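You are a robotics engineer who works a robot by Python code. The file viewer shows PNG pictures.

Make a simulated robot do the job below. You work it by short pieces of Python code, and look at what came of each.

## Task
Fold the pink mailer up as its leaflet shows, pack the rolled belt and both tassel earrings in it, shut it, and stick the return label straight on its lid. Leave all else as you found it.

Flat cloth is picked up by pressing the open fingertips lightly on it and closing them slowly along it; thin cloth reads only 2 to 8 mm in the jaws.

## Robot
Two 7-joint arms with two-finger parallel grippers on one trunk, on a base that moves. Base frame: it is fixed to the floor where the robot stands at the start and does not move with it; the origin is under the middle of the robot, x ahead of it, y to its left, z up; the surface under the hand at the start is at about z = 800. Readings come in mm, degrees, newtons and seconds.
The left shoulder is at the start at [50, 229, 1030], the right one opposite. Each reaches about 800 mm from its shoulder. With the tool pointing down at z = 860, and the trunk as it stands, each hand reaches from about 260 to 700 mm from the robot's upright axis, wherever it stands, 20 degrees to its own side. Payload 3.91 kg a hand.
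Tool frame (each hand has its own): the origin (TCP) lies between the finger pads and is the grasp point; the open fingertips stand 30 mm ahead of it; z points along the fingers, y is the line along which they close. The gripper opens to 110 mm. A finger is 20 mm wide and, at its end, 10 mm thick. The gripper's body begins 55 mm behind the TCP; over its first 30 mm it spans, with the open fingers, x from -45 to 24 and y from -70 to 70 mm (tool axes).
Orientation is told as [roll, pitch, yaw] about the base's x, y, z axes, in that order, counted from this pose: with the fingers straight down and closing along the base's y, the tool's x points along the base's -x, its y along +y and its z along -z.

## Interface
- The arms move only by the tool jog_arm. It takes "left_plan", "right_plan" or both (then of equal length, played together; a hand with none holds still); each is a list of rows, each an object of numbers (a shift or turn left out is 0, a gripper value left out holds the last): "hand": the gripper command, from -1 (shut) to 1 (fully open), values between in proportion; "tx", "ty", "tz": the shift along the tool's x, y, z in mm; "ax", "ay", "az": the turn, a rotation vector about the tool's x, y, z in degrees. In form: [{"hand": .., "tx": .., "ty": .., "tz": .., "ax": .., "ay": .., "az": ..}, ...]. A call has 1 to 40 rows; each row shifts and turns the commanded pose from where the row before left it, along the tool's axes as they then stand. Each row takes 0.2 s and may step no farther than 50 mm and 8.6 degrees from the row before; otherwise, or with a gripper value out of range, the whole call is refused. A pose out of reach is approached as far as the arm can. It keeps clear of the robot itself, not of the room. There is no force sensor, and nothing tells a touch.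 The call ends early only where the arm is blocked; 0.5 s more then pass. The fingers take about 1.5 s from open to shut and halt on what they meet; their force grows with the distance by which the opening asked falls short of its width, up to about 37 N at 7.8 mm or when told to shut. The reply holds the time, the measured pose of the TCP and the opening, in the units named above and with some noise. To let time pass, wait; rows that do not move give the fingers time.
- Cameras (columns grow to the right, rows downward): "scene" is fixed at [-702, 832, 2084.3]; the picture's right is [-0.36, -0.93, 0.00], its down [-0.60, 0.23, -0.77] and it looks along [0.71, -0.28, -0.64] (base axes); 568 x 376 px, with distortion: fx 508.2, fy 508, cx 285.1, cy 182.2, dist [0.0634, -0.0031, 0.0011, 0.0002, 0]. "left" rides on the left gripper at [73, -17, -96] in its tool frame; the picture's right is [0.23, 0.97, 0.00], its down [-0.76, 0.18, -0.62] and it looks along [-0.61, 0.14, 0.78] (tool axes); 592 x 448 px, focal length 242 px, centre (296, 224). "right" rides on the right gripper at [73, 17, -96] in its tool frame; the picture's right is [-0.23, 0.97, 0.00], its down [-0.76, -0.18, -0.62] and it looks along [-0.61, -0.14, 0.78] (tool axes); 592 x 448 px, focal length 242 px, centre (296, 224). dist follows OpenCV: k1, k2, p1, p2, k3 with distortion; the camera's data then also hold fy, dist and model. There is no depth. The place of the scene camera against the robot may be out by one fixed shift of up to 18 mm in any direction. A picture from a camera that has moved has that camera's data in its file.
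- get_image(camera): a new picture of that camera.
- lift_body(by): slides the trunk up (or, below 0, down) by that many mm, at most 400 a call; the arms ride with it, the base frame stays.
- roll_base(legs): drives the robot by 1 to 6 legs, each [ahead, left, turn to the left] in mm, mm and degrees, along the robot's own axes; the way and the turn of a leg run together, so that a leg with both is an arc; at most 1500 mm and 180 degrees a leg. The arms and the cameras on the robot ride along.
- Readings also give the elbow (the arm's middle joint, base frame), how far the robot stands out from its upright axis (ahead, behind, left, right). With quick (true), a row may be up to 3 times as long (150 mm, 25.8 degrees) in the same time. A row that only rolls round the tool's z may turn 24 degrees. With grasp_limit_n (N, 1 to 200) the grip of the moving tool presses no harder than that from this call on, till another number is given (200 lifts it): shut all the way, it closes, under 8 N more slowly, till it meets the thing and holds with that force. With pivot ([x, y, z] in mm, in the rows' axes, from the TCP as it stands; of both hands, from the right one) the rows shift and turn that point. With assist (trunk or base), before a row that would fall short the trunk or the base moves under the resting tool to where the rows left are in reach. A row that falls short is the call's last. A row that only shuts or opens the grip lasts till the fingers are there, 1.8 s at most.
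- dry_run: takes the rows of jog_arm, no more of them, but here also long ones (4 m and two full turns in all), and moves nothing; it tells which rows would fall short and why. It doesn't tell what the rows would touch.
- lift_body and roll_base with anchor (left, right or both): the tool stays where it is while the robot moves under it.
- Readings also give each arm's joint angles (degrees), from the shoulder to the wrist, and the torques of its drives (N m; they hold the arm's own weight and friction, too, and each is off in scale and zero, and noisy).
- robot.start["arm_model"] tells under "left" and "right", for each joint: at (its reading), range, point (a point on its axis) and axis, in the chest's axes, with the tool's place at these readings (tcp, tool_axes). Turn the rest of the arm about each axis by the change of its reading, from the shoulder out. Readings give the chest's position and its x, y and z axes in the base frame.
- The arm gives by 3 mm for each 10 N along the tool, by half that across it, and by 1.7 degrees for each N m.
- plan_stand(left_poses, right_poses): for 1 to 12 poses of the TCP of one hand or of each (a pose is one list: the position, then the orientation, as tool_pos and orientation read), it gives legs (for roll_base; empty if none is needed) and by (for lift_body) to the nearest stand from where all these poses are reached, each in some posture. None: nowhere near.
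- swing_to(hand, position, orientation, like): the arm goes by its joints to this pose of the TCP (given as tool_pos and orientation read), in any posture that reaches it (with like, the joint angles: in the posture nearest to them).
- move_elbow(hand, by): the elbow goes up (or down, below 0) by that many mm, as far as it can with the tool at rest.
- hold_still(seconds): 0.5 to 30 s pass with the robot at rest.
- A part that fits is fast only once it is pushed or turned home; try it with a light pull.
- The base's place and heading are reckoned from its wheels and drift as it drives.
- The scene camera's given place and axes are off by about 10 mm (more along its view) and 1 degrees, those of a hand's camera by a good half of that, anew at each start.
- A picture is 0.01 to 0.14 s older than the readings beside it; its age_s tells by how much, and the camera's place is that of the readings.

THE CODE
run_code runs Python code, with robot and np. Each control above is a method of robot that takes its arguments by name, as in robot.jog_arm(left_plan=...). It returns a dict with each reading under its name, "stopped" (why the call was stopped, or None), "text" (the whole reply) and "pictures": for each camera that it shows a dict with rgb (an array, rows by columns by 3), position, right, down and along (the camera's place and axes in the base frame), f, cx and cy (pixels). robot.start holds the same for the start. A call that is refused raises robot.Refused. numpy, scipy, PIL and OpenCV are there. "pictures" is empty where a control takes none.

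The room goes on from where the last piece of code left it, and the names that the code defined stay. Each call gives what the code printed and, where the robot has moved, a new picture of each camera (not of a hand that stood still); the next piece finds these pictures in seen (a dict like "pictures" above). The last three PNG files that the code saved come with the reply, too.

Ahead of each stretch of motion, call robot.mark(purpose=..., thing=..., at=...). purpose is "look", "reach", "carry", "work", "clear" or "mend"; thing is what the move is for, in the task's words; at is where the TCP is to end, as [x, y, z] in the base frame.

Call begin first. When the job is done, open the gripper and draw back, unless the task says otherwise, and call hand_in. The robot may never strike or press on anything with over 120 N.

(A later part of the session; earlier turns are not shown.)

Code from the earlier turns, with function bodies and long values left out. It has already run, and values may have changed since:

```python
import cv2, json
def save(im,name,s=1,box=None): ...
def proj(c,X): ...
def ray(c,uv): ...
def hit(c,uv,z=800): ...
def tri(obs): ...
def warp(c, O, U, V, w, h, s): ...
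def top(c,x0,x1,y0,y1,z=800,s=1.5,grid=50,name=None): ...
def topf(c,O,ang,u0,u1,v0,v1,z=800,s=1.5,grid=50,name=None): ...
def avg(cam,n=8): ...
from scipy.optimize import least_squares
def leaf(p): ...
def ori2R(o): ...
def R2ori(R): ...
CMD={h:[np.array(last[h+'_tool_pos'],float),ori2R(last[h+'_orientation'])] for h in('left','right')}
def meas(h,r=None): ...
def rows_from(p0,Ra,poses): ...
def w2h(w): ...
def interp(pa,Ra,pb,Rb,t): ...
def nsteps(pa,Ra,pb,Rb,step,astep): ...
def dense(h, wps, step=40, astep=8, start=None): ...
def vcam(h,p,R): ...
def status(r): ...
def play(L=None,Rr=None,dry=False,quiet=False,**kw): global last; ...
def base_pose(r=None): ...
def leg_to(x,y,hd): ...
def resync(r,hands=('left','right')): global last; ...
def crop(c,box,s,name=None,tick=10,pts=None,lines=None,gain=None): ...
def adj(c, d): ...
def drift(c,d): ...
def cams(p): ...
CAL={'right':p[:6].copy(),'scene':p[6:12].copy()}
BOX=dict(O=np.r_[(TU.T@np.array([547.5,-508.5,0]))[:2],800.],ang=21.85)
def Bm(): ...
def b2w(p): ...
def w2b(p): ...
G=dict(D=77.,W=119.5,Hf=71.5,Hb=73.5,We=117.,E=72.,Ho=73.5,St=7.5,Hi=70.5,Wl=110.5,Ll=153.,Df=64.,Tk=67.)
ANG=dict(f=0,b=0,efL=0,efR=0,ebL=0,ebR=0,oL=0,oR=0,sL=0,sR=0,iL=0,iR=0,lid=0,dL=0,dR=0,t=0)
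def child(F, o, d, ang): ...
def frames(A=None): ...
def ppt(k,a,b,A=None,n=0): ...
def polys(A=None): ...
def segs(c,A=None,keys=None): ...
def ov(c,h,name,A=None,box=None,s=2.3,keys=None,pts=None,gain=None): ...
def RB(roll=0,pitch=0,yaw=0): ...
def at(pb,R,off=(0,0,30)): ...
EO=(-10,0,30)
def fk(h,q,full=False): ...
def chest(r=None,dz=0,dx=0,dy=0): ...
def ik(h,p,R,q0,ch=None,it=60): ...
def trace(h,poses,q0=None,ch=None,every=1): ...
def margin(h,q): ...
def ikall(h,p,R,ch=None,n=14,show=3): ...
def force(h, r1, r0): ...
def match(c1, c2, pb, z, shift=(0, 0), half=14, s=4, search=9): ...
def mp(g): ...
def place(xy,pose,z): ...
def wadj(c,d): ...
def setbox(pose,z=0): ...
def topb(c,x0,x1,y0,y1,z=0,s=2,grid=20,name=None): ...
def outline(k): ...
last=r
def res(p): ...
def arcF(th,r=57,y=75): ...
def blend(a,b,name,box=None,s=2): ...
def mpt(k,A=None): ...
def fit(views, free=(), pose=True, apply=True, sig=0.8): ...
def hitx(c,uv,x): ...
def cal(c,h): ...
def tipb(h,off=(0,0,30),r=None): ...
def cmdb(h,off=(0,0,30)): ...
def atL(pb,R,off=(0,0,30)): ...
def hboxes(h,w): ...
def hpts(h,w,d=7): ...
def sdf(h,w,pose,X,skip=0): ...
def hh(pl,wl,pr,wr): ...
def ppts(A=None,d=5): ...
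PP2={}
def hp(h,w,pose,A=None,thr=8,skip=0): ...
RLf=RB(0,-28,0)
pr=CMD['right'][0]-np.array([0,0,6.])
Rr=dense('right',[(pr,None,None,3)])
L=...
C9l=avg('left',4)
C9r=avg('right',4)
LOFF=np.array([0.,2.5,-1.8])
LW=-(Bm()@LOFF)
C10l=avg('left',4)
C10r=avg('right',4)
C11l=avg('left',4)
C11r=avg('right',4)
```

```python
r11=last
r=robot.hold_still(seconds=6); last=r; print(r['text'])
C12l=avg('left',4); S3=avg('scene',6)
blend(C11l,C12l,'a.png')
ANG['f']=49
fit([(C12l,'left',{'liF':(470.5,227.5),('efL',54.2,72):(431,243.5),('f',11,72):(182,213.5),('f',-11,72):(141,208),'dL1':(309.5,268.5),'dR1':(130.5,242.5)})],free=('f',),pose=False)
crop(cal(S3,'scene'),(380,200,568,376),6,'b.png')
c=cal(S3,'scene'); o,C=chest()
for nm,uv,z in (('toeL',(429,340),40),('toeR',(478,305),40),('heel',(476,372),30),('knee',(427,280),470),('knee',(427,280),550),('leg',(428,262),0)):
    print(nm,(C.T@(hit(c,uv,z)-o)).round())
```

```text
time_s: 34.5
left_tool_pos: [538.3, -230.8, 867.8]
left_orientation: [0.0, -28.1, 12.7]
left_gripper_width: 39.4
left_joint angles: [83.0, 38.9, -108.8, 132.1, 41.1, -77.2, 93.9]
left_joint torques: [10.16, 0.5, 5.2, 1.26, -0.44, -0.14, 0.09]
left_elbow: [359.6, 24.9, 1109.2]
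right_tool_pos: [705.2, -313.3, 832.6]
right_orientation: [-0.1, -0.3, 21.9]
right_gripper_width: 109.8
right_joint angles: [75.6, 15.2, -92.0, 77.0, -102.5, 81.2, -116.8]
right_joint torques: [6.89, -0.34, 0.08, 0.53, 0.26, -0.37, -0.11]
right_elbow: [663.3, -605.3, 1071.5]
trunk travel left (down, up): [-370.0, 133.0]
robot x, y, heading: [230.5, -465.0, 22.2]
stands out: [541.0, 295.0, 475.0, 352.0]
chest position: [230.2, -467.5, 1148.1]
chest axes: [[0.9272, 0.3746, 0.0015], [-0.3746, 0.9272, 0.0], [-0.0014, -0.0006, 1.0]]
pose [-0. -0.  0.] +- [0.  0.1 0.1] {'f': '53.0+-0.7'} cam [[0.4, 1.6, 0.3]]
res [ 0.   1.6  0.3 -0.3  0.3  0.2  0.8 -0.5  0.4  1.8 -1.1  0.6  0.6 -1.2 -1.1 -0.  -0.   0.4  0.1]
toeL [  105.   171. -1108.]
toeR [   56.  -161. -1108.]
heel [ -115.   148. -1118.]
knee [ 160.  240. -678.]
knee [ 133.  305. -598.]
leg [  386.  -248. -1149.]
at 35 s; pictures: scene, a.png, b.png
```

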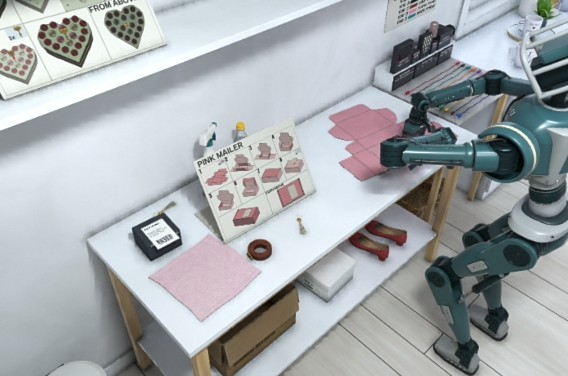

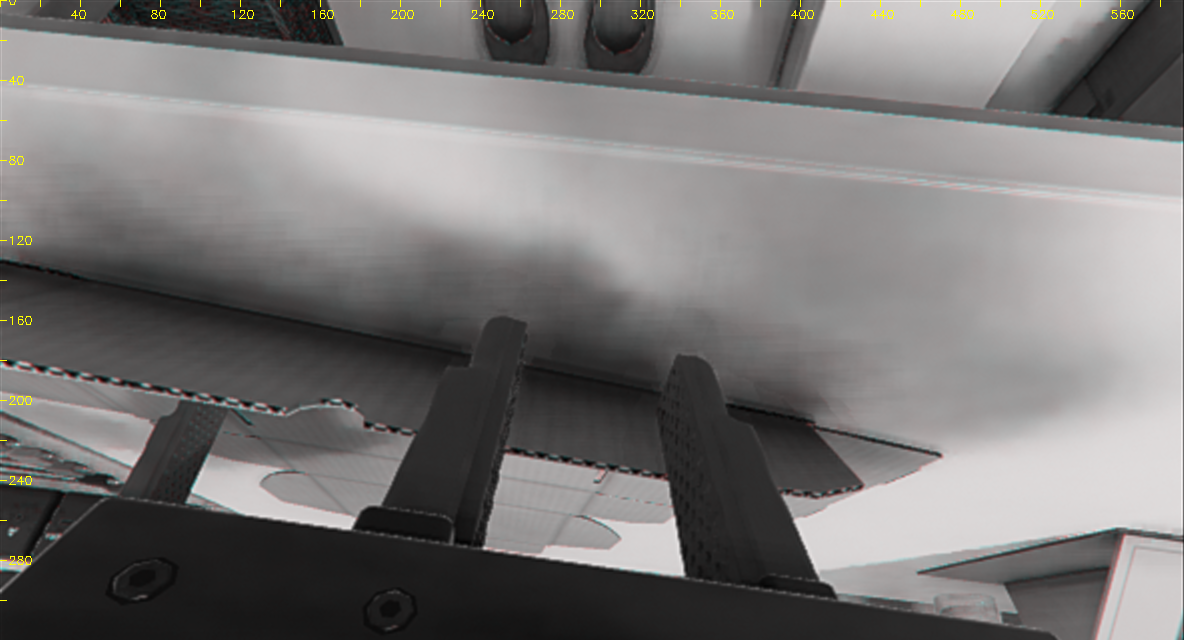

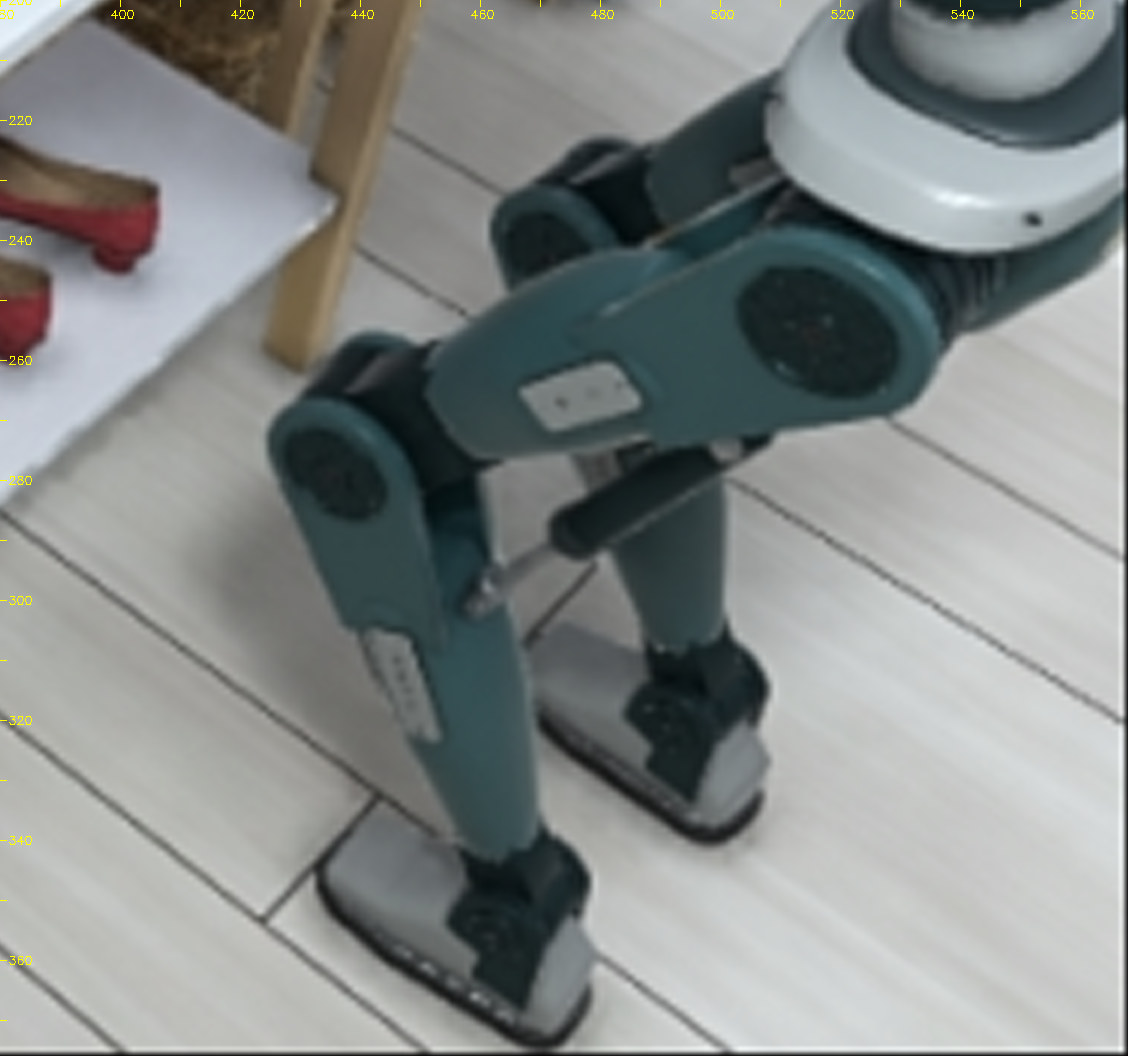

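```python
FO=(10,0,30)
def pushF(th,y=73,pitch=-28,rE=59):
    # left hand pose whose fingertip face touches the front wall's outer face at wall angle th
    R=RB(0,pitch,0); t=np.radians(th); b=np.array([-np.cos(t),0,np.sin(t)]); nout=np.array([-np.sin(t),0,-np.cos(t)])
    E=np.array([-G['D'],y,0])+rE*b+2*nout; d=Bm().T@R@np.array([20.,0,0])
    E=E+nout*max(0,-(d@nout))
    return (atL(E,R,EO),R)
PR=(at([45,-35,-8.5],RB()),RB())
for t in (120,135,150,160): print(t,hh(pushF(t),40,PR,110),hp('right',110,PR,dict(f=t)),hp('left',40,pushF(t),dict(f=t)))
robot.mark(purpose='reach',thing='pink mailer: hold the base farther back',at=list(PR[0]))
c0=cmdb('right')
Rr=dense('right',[(CMD['right'][0]+[0,0,17],None,None,9),(at([35,-36,12],RB()),RB(),None,20),(at([45,-35,6],RB()),RB(),None,12),(PR[0],RB(),None,5)])
r=play(None,Rr); r12=r
C13r=avg('right',4); ov(C13r,'right','a.png'); print(last['right_joint torques'])
```

```text
120 (18.6, 7) {'base': (-3.4, 0), 'table': np.float64(-6.5)} {'f': (1.4, 2)}
135 (18.0, 7) {'base': (-3.4, 0), 'table': np.float64(-6.5)} {'f': (1.4, 2)}
150 (18.0, 7) {'base': (-3.4, 0), 'table': np.float64(-6.5)} {'f': (1.1, 0)}
160 (18.0, 7) {'base': (-3.4, 0), 'table': np.float64(-6.5)} {'f': (1.1, 2)}
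left pos [ 538.2 -231.   868. ] ori [0.0, -28.2, 12.7] w 39.4 | err [-0.7 -0.8 -0.4] [ 0.  -0.2 -0. ] q [83, 39, -109, 132, 41, -77, 94]
right pos [ 767.  -293.   832.8] ori [0.0, 0.0, 13.0] w 109.9 | err [ 0.9 -0.9  7.9] [0.  0.  0.2] q [76, 7, -90, 54, -100, 81, -123]
t 36.6 stopped None chest [230.0, -467.7, 1148.4]
[11.25, -1.06, 1.85, 0.13, -0.15, -0.88, -0.08]
at 37 s; pictures: scene, right, a.png
```

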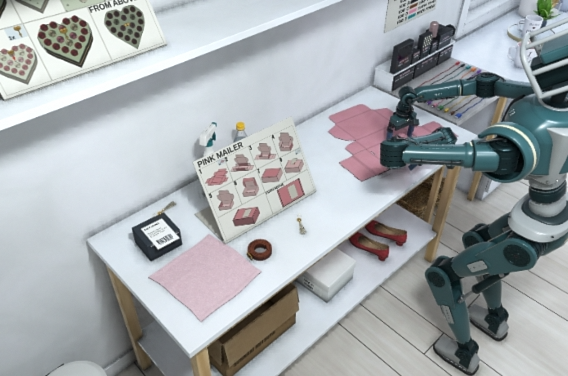

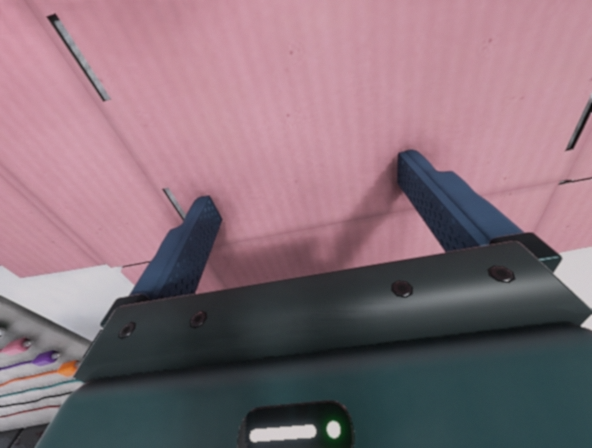

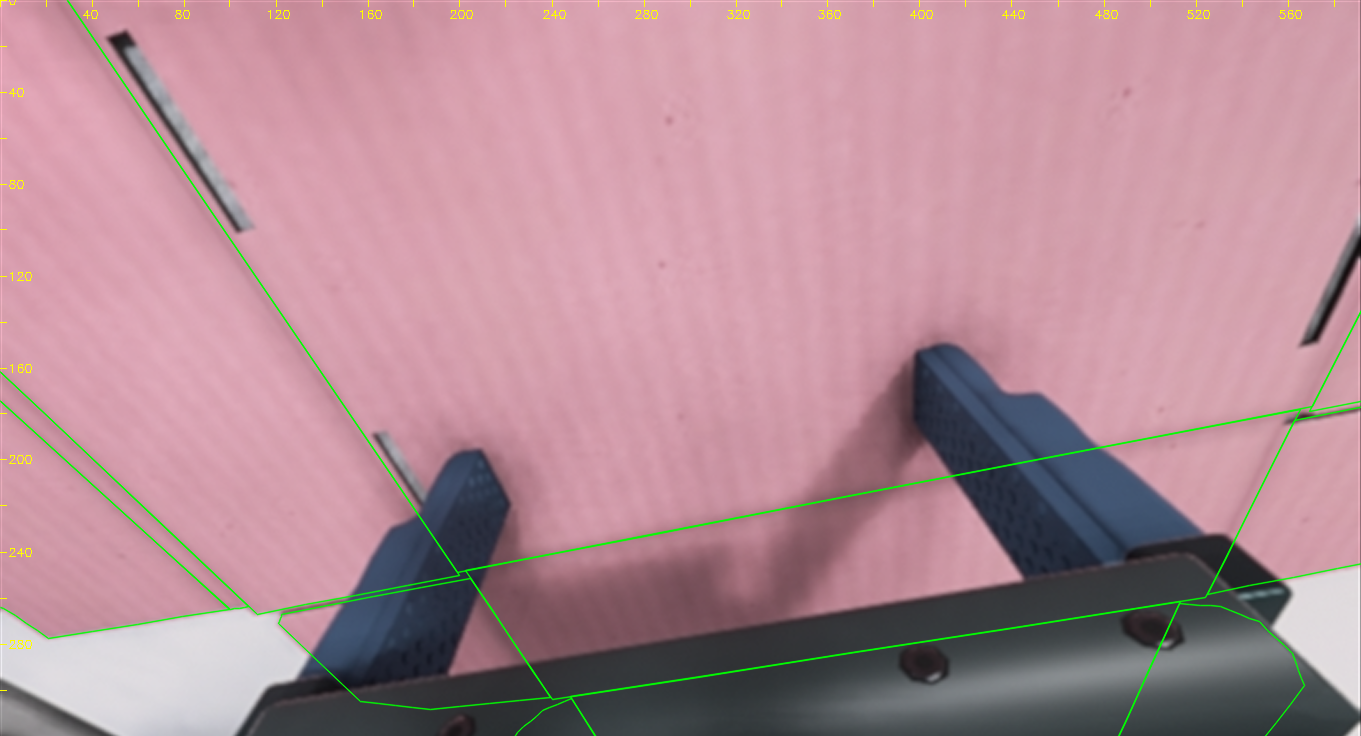

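```python
robot.mark(purpose='work',thing='front wall of the pink mailer: overbend its crease',at=list(pushF(150)[0]))
L=dense('left',[(atL([-116,73,47],RLf,EO),RLf,None,24)]+[pushF(t) for t in (70,85,100,113,126,138)],step=17)
r=play(L); print(last['left_joint torques'],last['right_joint torques'])
if abs(tipb('left')-cmdb('left')).max()<5:
    r=play(dense('left',[pushF(t) for t in (145,151)],step=17)); print(last['left_joint torques'],last['right_joint torques'])
r13=last
C14l=avg('left',4); C14r=avg('right',4)
ov(C14l,'left','a.png',A=dict(f=151)); ov(C14r,'right','b.png',A=dict(f=151));
```

```text
left pos [ 643.4 -206.8  867.2] ori [0.0, -28.1, 12.7] w 39.5 | err [ 0.1 -0.2  2.9] [ 0.  -0.1 -0.1] q [85, 33, -106, 110, 51, -67, 80]
right pos [ 767.4 -291.6  831.7] ori [-0.1, -0.1, 12.6] w 109.8 | err [1.3 0.5 6.8] [-0.1 -0.1 -0.2] q [76, 7, -90, 54, -100, 81, -122]
t 38.7 stopped None chest [230.1, -467.5, 1148.1]
[12.35, 1.16, 6.54, -0.25, -1.01, 0.27, 0.2] [10.83, -0.55, 1.91, 0.79, 0.15, -0.53, -0.18]
left pos [ 649.4 -205.   860.4] ori [-0.1, -28.4, 12.6] w 39.5 | err [-1.9 -0.2  6.7] [ 0.  -0.4 -0.2] q [84, 32, -106, 108, 50, -66, 79]
right pos [ 767.6 -291.6  831.7] ori [0.0, -0.2, 12.7] w 109.9 | err [1.5 0.5 6.8] [ 0.  -0.2 -0.1] q [76, 7, -90, 54, -100, 80, -122]
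t 39.6 stopped None chest [230.0, -467.1, 1148.9]
[10.4, -0.49, 4.79, -1.6, -0.89, 0.45, 0.11] [10.9, -0.59, 1.64, 1.35, 0.5, -0.02, -0.09]
at 40 s; pictures: scene, left, a.png, b.png
```

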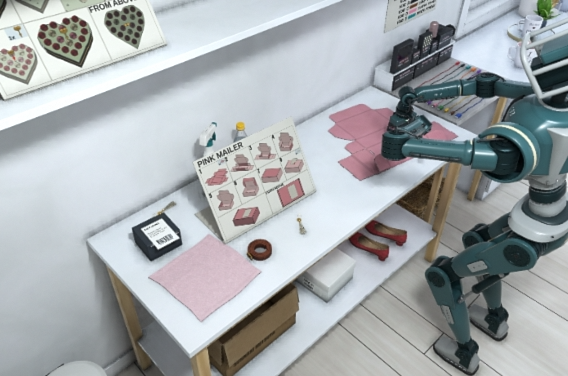

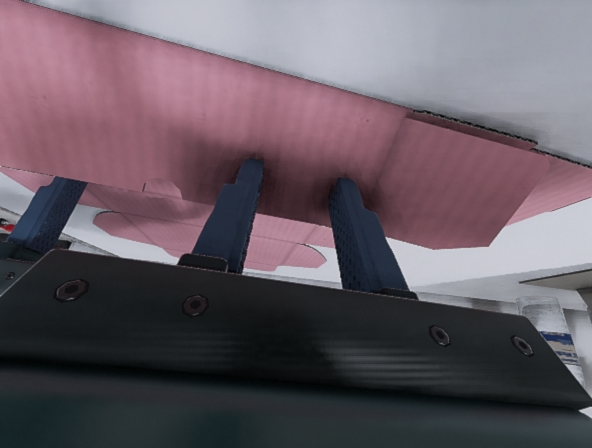

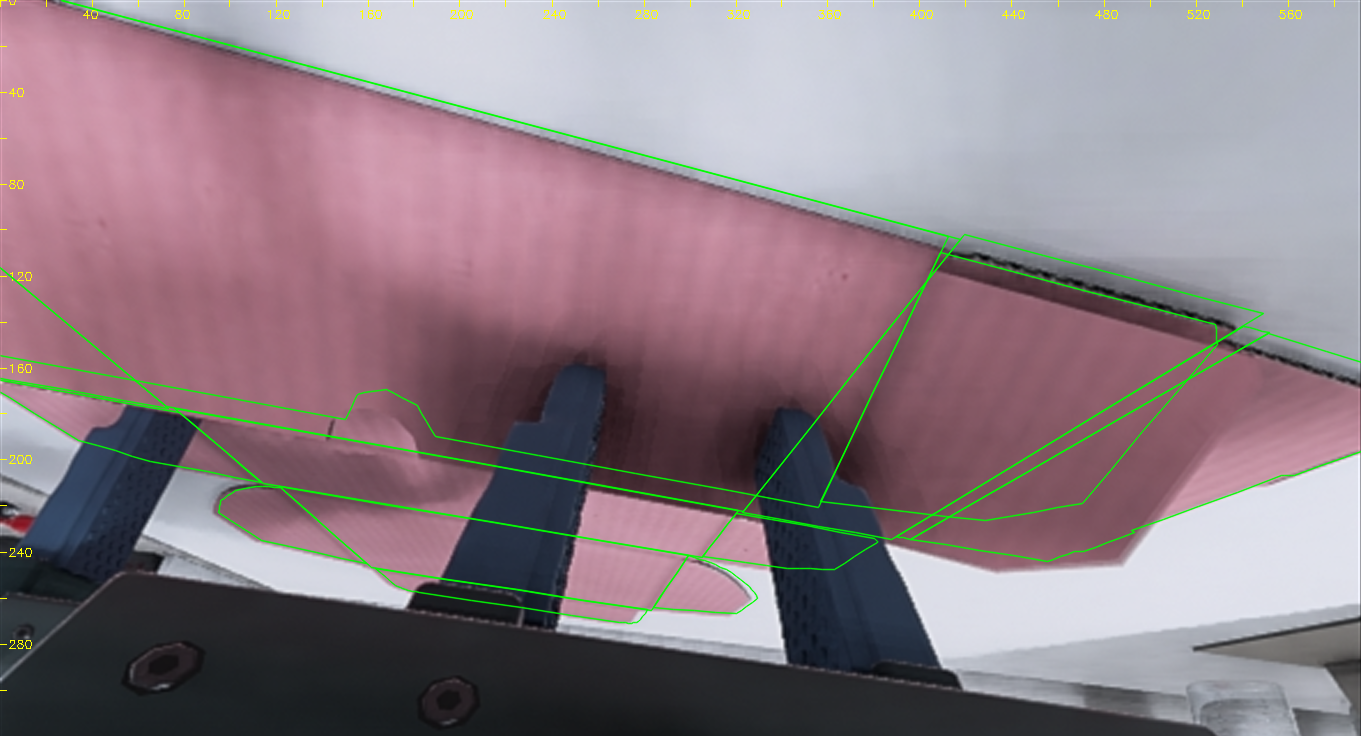

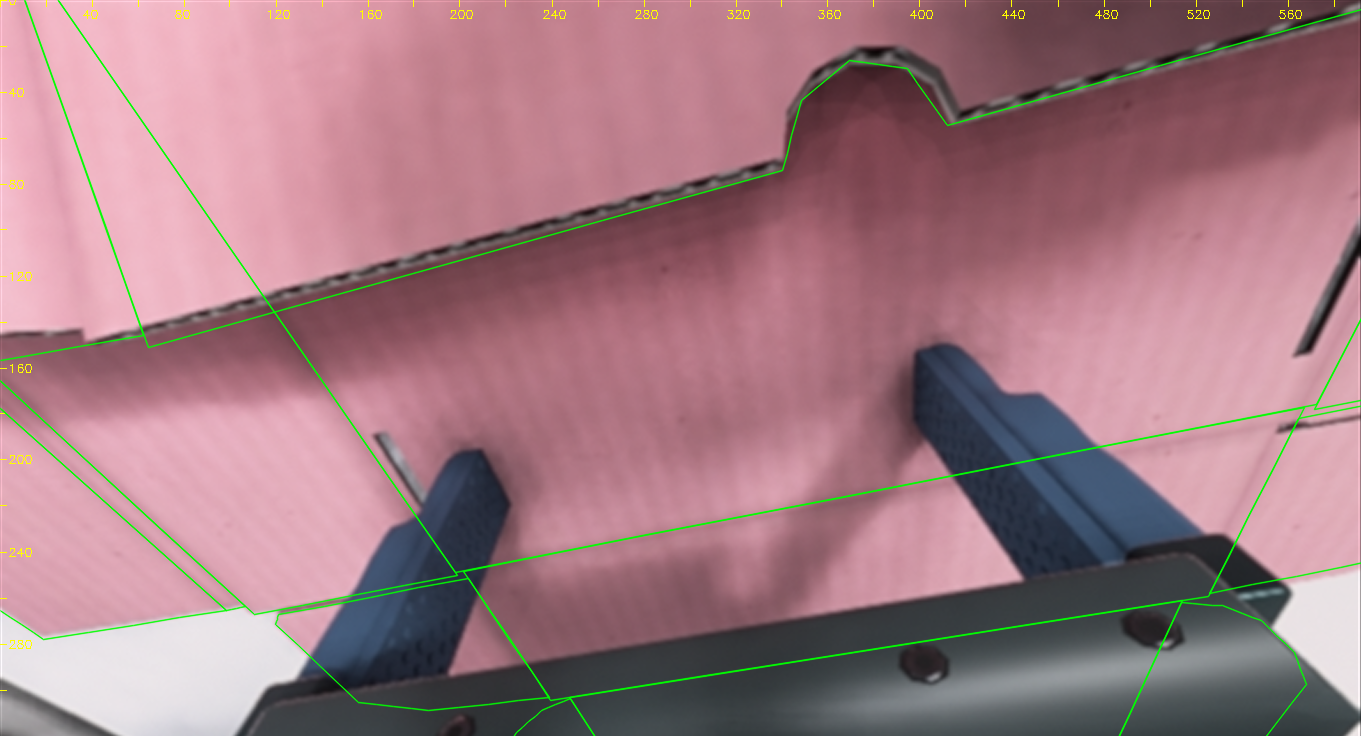

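```python
robot.mark(purpose='clear',thing='front wall of the pink mailer',at=list(atL([-125,73,62],RLf,EO)))
r=play(dense('left',[pushF(t) for t in (138,122,105,88)]+[(atL([-125,73,62],RLf,EO),RLf)],step=19))
C15l=avg('left',4); C15r=avg('right',4)
ov(C15l,'left','a.png',A=dict(f=80)); ov(C14l,'left','b.png',A=dict(f=140)); print(last['left_joint torques'])
```

```text
left pos [ 553.7 -226.7  886.8] ori [0.0, -28.2, 12.8] w 39.5 | err [0.2 0.3 1.4] [ 0.  -0.2  0.1] q [86, 39, -107, 131, 46, -77, 91]
right pos [ 767.6 -291.6  831.7] ori [0.0, -0.1, 12.6] w 109.9 | err [1.5 0.5 6.8] [ 0.  -0.1 -0.2] q [76, 7, -90, 54, -100, 81, -122]
t 42.0 stopped None chest [230.1, -467.8, 1147.7]
[9.75, -0.11, 5.12, 0.82, -0.43, -0.04, 0.12]
at 42 s; pictures: scene, left, a.png, b.png
```

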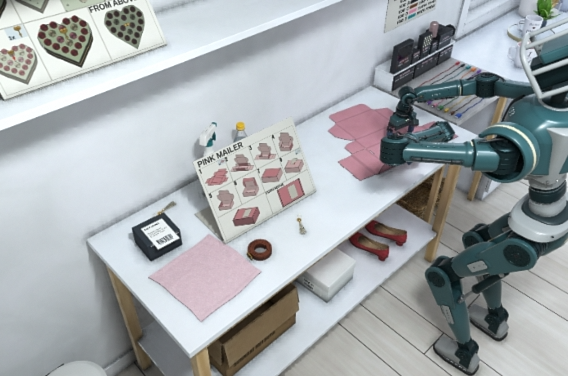

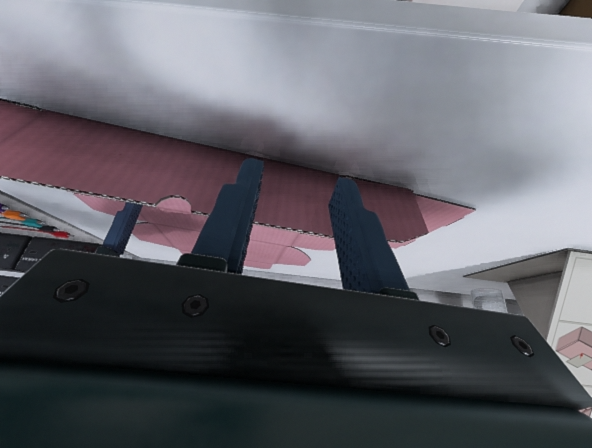

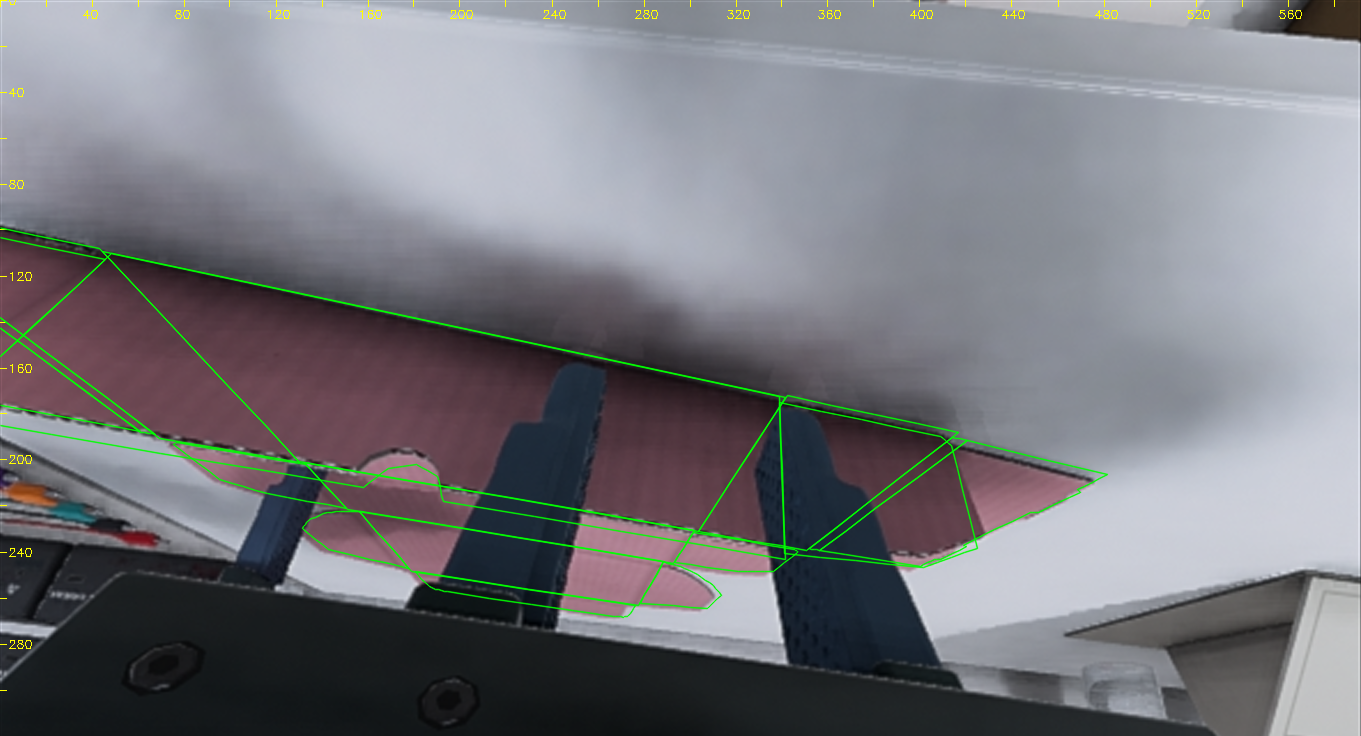

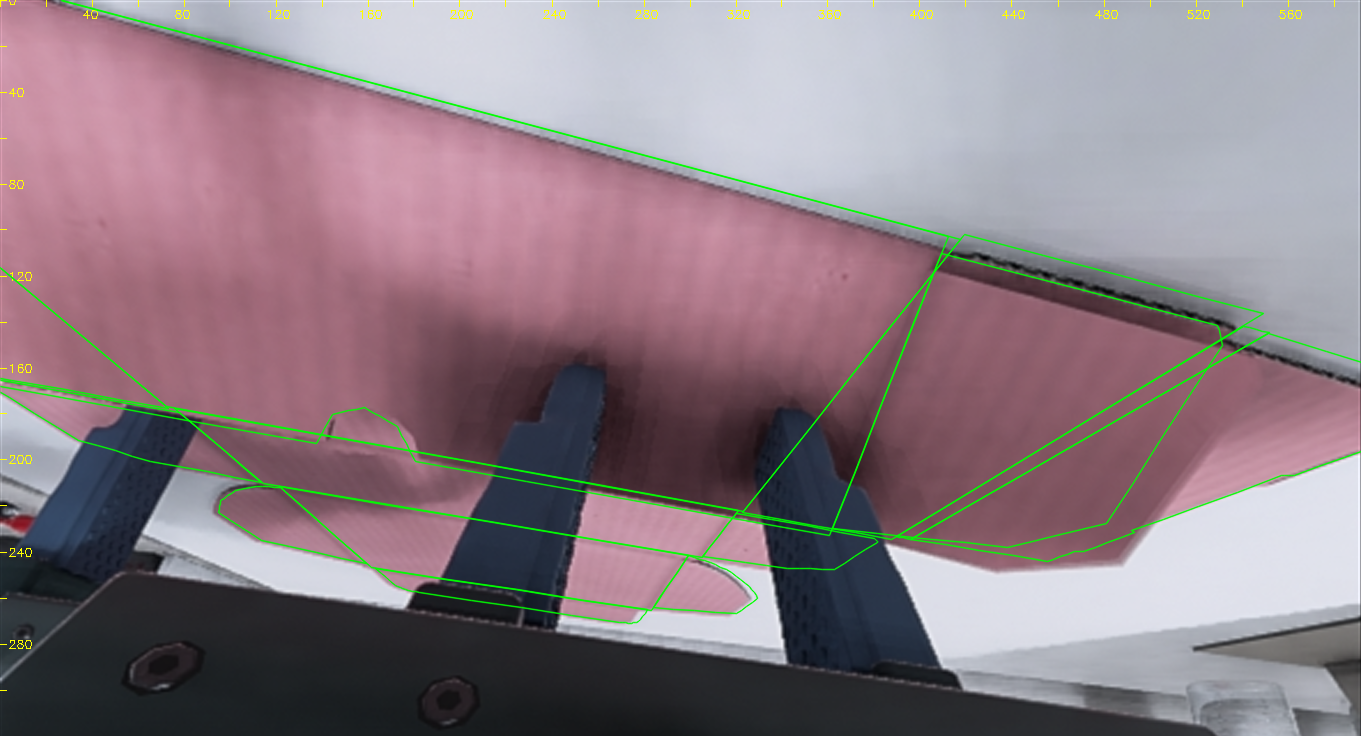

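```python
ANG['f']=75
fit([(C15l,'left',{'liF':(474.5,208.5),('efL',54.2,72):(428,232.5),('f',11,72):(191,212.5),('f',-11,72):(156,206),'dL1':(309.5,258.5),'dR1':(133.5,229.5)}),
     (C15r,'right',{'sLB2':(569.5,153.5),'sRB1':(165,189),'riB':(20,277)})],free=('f',))
ov(C15r,'right','a.png')
o,C=chest(); print('axis',w2b(o))
def pl(p,R): return [float(x) for x in np.r_[p,R2ori(R)]]
RH=RB(0,0,-90)
for X in (285,330,373):
    r=robot.plan_stand(left_poses=[pl(atL([0,240,0],RH),RH)],right_poses=[pl(at([X,-150,-2],RB()),RB()),pl(at([40,-80,40],RB(0,25,0)),RB(0,25,0))]); print(X,r['text'])
```

```text
pose [ 3.3 -0.4 -0.5] +- [1.  1.  0.1] {'f': '72.9+-0.9'} cam [[-0.2, 0.7, -0.0], [0.2, -0.7, -0.5]]
res [-0.4  0.7 -0.   1.3  0.2 -3.4  4.2  0.8 -0.8  0.  -0.6  2.4  0.5 -4.5  0.2  0.4 -0.7 -0.5 -0.6 -0.9  0.8  0.1 -0.5  1.6  0.1 -0.  -0.  -0. ]
axis [-518.92666182  -92.52460135  344.31440951]
285 legs: None
by: None
330 legs: None
by: None
373 legs: None
by: None
at 42 s; pictures: scene, a.png
```

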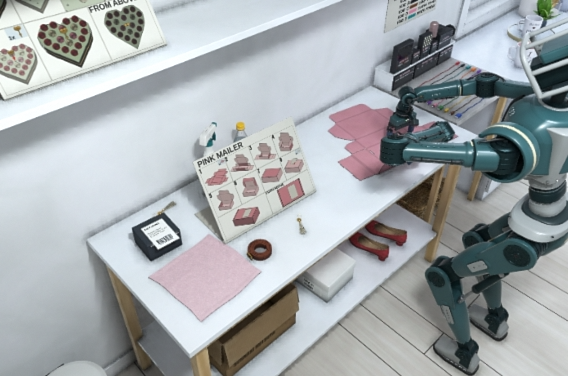

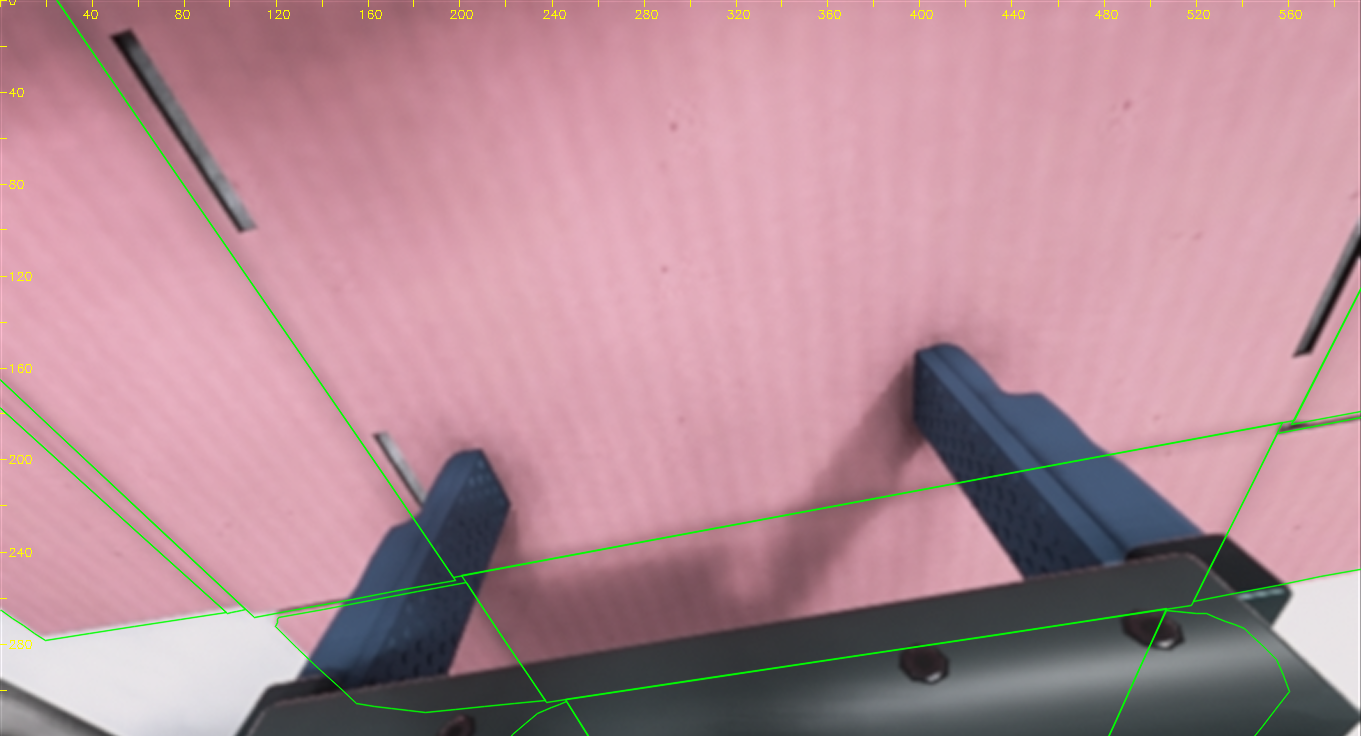

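```python
for X in (120,150,180,200,220,240,260):
    r=robot.plan_stand(right_poses=[pl(at([X,-150,-2],RB()),RB())]); print(X,r['text'].replace('\n',' '))
```

```text
120 legs: [[0.0, 0.0, 30.0]] by: 0.0
150 legs: [[0.0, 0.0, 30.0]] by: -100.0
180 legs: [[0.0, 0.0, 60.0]] by: 0.0
200 legs: [[0.0, 0.0, 60.0]] by: -100.0
220 legs: [[0.0, -75.0, 0.0], [0.0, 0.0, 60.0]] by: -100.0
240 legs: [[0.0, -75.0, 0.0], [0.0, 0.0, 60.0]] by: -100.0
260 legs: [[0.0, -75.0, 0.0], [0.0, 0.0, 60.0]] by: -100.0
at 42 s; pictures: scene
```

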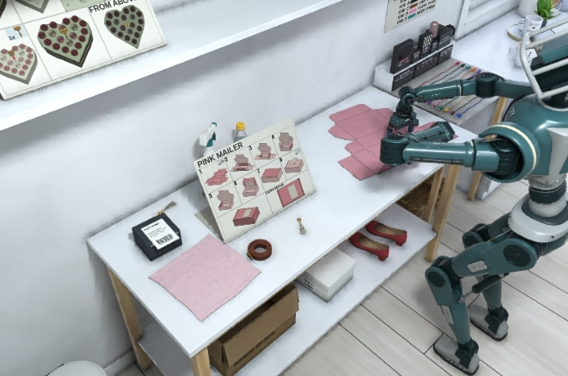

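```python
cm={h:[CMD[h][0].copy(),CMD[h][1].copy()] for h in CMD}
robot.mark(purpose='reach',thing='pink mailer: stand so that the right hand reaches its lid',at=list(CMD['right'][0]))
r=robot.roll_base(legs=[[10,0,20]],anchor='both'); last=r; status(r); print(r['text'])
```

```text
left pos [ 553.9 -228.2  885.6] ori [0.0, -28.4, 12.3] w 39.5 | err [ 0.4 -1.2  0.2] [ 0.1 -0.4 -0.4] q [85, 17, -104, 116, 50, -72, 80]
right pos [ 767.5 -293.   832.4] ori [0.1, -0.2, 12.5] w 109.5 | err [ 1.4 -0.9  7.5] [ 0.1 -0.2 -0.3] q [74, 42, -90, 86, -101, 79, -106]
t 45.2 stopped None chest [238.4, -460.3, 1148.4]
time_s: 45.2
left_tool_pos: [553.9, -228.2, 885.6]
left_orientation: [0.0, -28.4, 12.3]
left_gripper_width: 39.5
left_joint angles: [84.7, 16.7, -104.0, 116.4, 50.0, -71.5, 79.6]
left_joint torques: [11.51, 0.22, 6.4, 1.25, -0.54, 0.06, 0.12]
left_elbow: [303.1, -5.3, 1117.9]
right_tool_pos: [767.5, -293.0, 832.4]
right_orientation: [0.1, -0.2, 12.5]
right_gripper_width: 109.5
right_joint angles: [74.3, 41.5, -89.8, 85.9, -101.3, 78.9, -105.5]
right_joint torques: [8.52, 4.16, 1.16, 0.11, -0.09, 0.53, -0.12]
right_elbow: [731.8, -584.0, 1083.3]
trunk travel left (down, up): [-370.0, 133.0]
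robot x, y, heading: [240.7, -461.6, 41.4]
stands out: [555.0, 295.0, 359.0, 481.0]
chest position: [238.4, -460.3, 1148.4]
chest axes: [[0.7475, 0.6642, 0.0008], [-0.6642, 0.7475, -0.0009], [-0.0012, 0.0001, 1.0]]
at 45 s; pictures: scene
```

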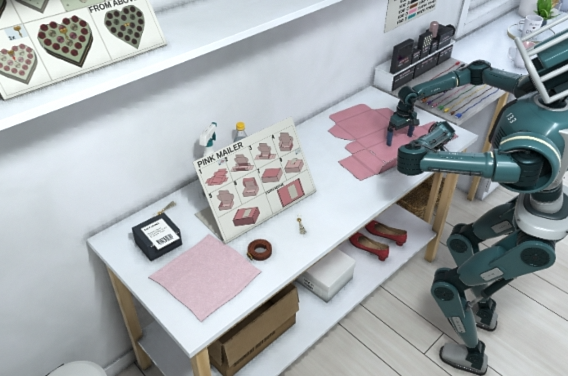

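```python
from scipy.optimize import brentq, fsolve
KC=1.1  # N m / rad / m
def Mof(th,L):  # loading curve, th in deg, L in m
    k=KC*L; t=np.radians(th); y=np.radians(42); return np.sign(t)*k*(min(abs(t),y)+0.24*max(0,abs(t)-y))
def chain(F,beta,dl,Wg=4.7):
    # force F at distance dl (m) along the lid; beta: direction from -X toward +Z
    fx,fz=-F*np.cos(np.radians(beta)),F*np.sin(np.radians(beta))
    wb,wl=Wg*0.026,Wg*0.058
    def eq(v):
        b,l=v; tb,tl=np.radians(b),np.radians(b+l); H=0.0717*np.array([np.cos(tb),np.sin(tb)]); u=np.array([np.cos(tl),np.sin(tl)]); C=H+dl*u
        m=lambda r:r[0]*fz-r[1]*fx
        return [m(C)-wb*H[0]/2-wl*(H[0]+0.1*u[0])-Mof(b,0.231), m(dl*u)-wl*0.1*u[0]-Mof(l,0.216)],C
    return eq
for beta in (25,15,5,0,-15):
    print('beta',beta); out=[]
    for b in (2,5,10,20,35,50,70,90,110):
        s=least_squares(lambda v:np.array(chain(v[0],beta,0.125)([b,v[1]])[0])*100,[1,b*0.8])
        C=chain(s.x[0],beta,0.125)([b,s.x[1]])[1]*1000
        out.append('b%d l%d F%.1f (%d,%d)'%(b,s.x[1],s.x[0],C[0]+75.4,C[1]))
    print('  ',' | '.join(out))
Bsave=dict(BOX); setbox([-80,0,0])
RH=RB(0,0,-90)
print(w2b(chest()[0]))
trace('right',[(at([-67,-35,6],RB()),RB()),(at([100,-100,100],RB()),RB()),(at([290,-150,50],RB()),RB()),(at([290,-150,-2],RB()),RB()),(at([200,-150,130],RB(15,0,0)),RB(15,0,0)),(at([50,-150,170],RB(15,15,0)),RB(15,15,0)),(at([30,-80,40],RB(0,30,0)),RB(0,30,0))])
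trace('left',[(atL([-40,150,110],RB(0,-14,-45)),RB(0,-14,-45)),(atL([0,240,60],RH),RH),(atL([0,240,0],RH),RH)])
BOX.update(Bsave)
```

```text
beta 25
   b2 l2 F0.6 (271,13) | b5 l5 F0.7 (269,28) | b10 l9 F0.7 (264,53) | b20 l16 F0.8 (243,99) | b35 l27 F1.0 (192,151) | b50 l31 F1.1 (139,178) | b70 l32 F1.3 (73,189) | b90 l31 F1.7 (10,178) | b110 l28 F2.6 (-42,150)
beta 15
   b2 l3 F0.9 (271,13) | b5 l5 F0.9 (269,29) | b10 l9 F0.9 (263,54) | b20 l17 F0.9 (242,100) | b35 l28 F1.1 (190,152) | b50 l32 F1.1 (136,178) | b70 l33 F1.2 (70,188) | b90 l32 F1.5 (7,176) | b110 l30 F2.1 (-46,146)
beta 5
   b2 l4 F1.8 (271,15) | b5 l6 F1.5 (269,31) | b10 l10 F1.3 (263,56) | b20 l18 F1.1 (240,102) | b35 l29 F1.1 (188,153) | b50 l34 F1.2 (133,179) | b70 l34 F1.2 (68,188) | b90 l34 F1.3 (4,174) | b110 l33 F1.7 (-49,142)
beta 0
   b2 l6 F3.0 (270,20) | b5 l7 F2.1 (268,34) | b10 l11 F1.6 (262,58) | b20 l19 F1.3 (239,103) | b35 l30 F1.2 (186,154) | b50 l34 F1.2 (132,179) | b70 l35 F1.2 (66,187) | b90 l35 F1.3 (3,173) | b110 l34 F1.6 (-50,140)
beta -15
   b2 l2 F-1.5 (271,11) | b5 l3 F-2.7 (270,23) | b10 l21 F3.2 (252,77) | b20 l23 F2.0 (232,111) | b35 l33 F1.5 (180,157) | b50 l37 F1.3 (126,179) | b70 l37 F1.2 (62,186) | b90 l37 F1.2 (0,171) | b110 l36 F1.4 (-53,136)
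[-429.22763834  -86.95064912  345.01440951]
0 [  73   42  -96  122 -110   82  -69] err 0.0 elbow [  24. -318.  274.]
1 [  89   57  -93  104  -92   86 -103] err 0.0 elbow [  11. -387.  340.]
2 [  83   40  -93   45  -89   81 -146] err 0.0 elbow [  34. -301.  315.]
3 [  78   37  -92   39  -89   76 -148] err 0.0 elbow [  31. -286.  289.]
4 [  86   64  -86   85  -82   80 -131] err 0.0 elbow [  -8. -424.  338.]
5 [  89   75  -84  110  -69   88 -113] err 0.0 elbow [ -41. -468.  347.]
6 [  78   49  -94   88  -69   88 -114] err 0.0 elbow [  22. -348.  300.]
0 [ 91  26 -96 100  90 -71  -1] err 0.0 elbow [-307.  382.  348.]
1 [ 88  18 -99  73  91 -80 -64] err 0.0 elbow [-275.  353.  330.]
2 [ 80  17 -97  69  84 -77 -66] err 0.0 elbow [-274.  345.  288.]
at 45 s; pictures: none, as the robot has not moved
```

```python
def chk(L,Rr,wl,wr,A=None,every=2):
    n=max(len(L or []),len(Rr or [])); g=lambda v,h,i:(v[min(i,len(v)-1)] if v else CMD[h])
    print('hh',[hh(g(L,'left',i),wl,g(Rr,'right',i),wr)[0] for i in range(0,n,every)])
RH=RB(0,0,-90); Ra=RB(0,-18,-25); Rb_=RB(0,-6,-62)
L=dense('left',[(atL([-140,115,100],Ra),Ra,90,30),(atL([-120,195,100],Rb_),Rb_,90,30),(atL([-80,242,55],RH),RH,90,25)],astep=8)
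Rr=dense('right',[(at([40,-35,7],RB()),RB(),None,17),(at([-55,-35,7],RB()),RB(),None,26),(at([-72,-35,7],RB()),RB(),None,12),(at([-138,-35,7],RB()),RB(),None,17),(at([-147,-35,7],RB()),RB(),None,9),
   (at([-135,-38,14],RB()),RB(),None,15),(at([-80,-70,50],RB()),RB(),0,36),(at([170,-146,55],RB()),RB(),0,45),(at([212,-150,45],RB()),RB(),0,25)])
chk(L,Rr,90,110); print(len(L),len(Rr))
play(L,Rr,dry=True)
```

```text
hh [87.1, 67.0, 79.7, 100.8, 124.1, 148.7, 171.0, 188.1, 210.7, 243.5, 298.1, 332.1]
13 24
left every row is in reach
right every row is in reach
at 45 s; pictures: scene
```

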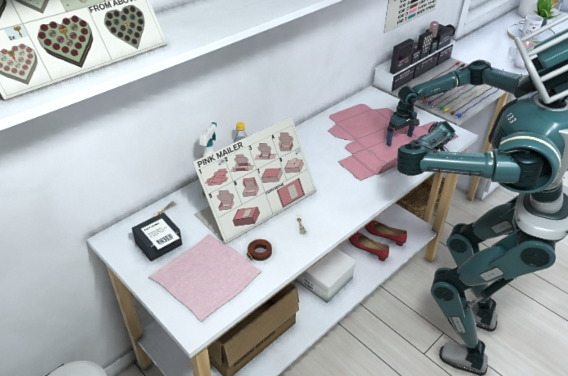

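```python
k=int(np.argmin([w2b(q[0])[0] for q in Rr]))+1; print(k)
robot.mark(purpose='carry',thing='pink mailer: draw it nearer by its front wall',at=list(Rr[k-1][0]))
r=play(L[:k],Rr[:k])
robot.mark(purpose='reach',thing='lid of the pink mailer (to raise the back wall)',at=list(Rr[-1][0]))
r=play(L[k:] or None,Rr[k:])
setbox([-80,0,0])
C16l=avg('left',5); C16r=avg('right',5)
ov(C16l,'left','a.png'); ov(C16r,'right','b.png');
```

```text
12
left pos [584.3 -62.2 899.5] ori [0.4, -1.5, -71.2] w 89.4 | err [ 4.3 -3.7  1.7] [ 0.  -0.1 -0.4] q [91, 19, -104, 78, 95, -76, -55]
right pos [ 583.3 -332.3  846.7] ori [0.0, -0.2, 12.0] w 109.9 | err [1.9 0.6 6.3] [ 0.  -0.2 -0.2] q [71, 42, -93, 123, -110, 85, -69]
t 48.5 stopped None chest [240.7, -460.8, 1151.1]
left pos [591.6 -48.4 888.1] ori [0.0, -0.1, -78.4] w 89.4 | err [ 3.8 -2.9  1.5] [-0.1 -0.  -0.6] q [90, 18, -104, 73, 94, -77, -65]
right pos [ 957.2 -373.   884.7] ori [0.3, 0.0, 12.1] w 0.0 | err [ 0.6 -3.7  6.3] [ 0.3  0.1 -0.1] q [80, 40, -84, 45, -95, 84, -146]
t 51.5 stopped None chest [240.6, -461.0, 1151.1]
at 51 s; pictures: scene, right, left, a.png, b.png
```

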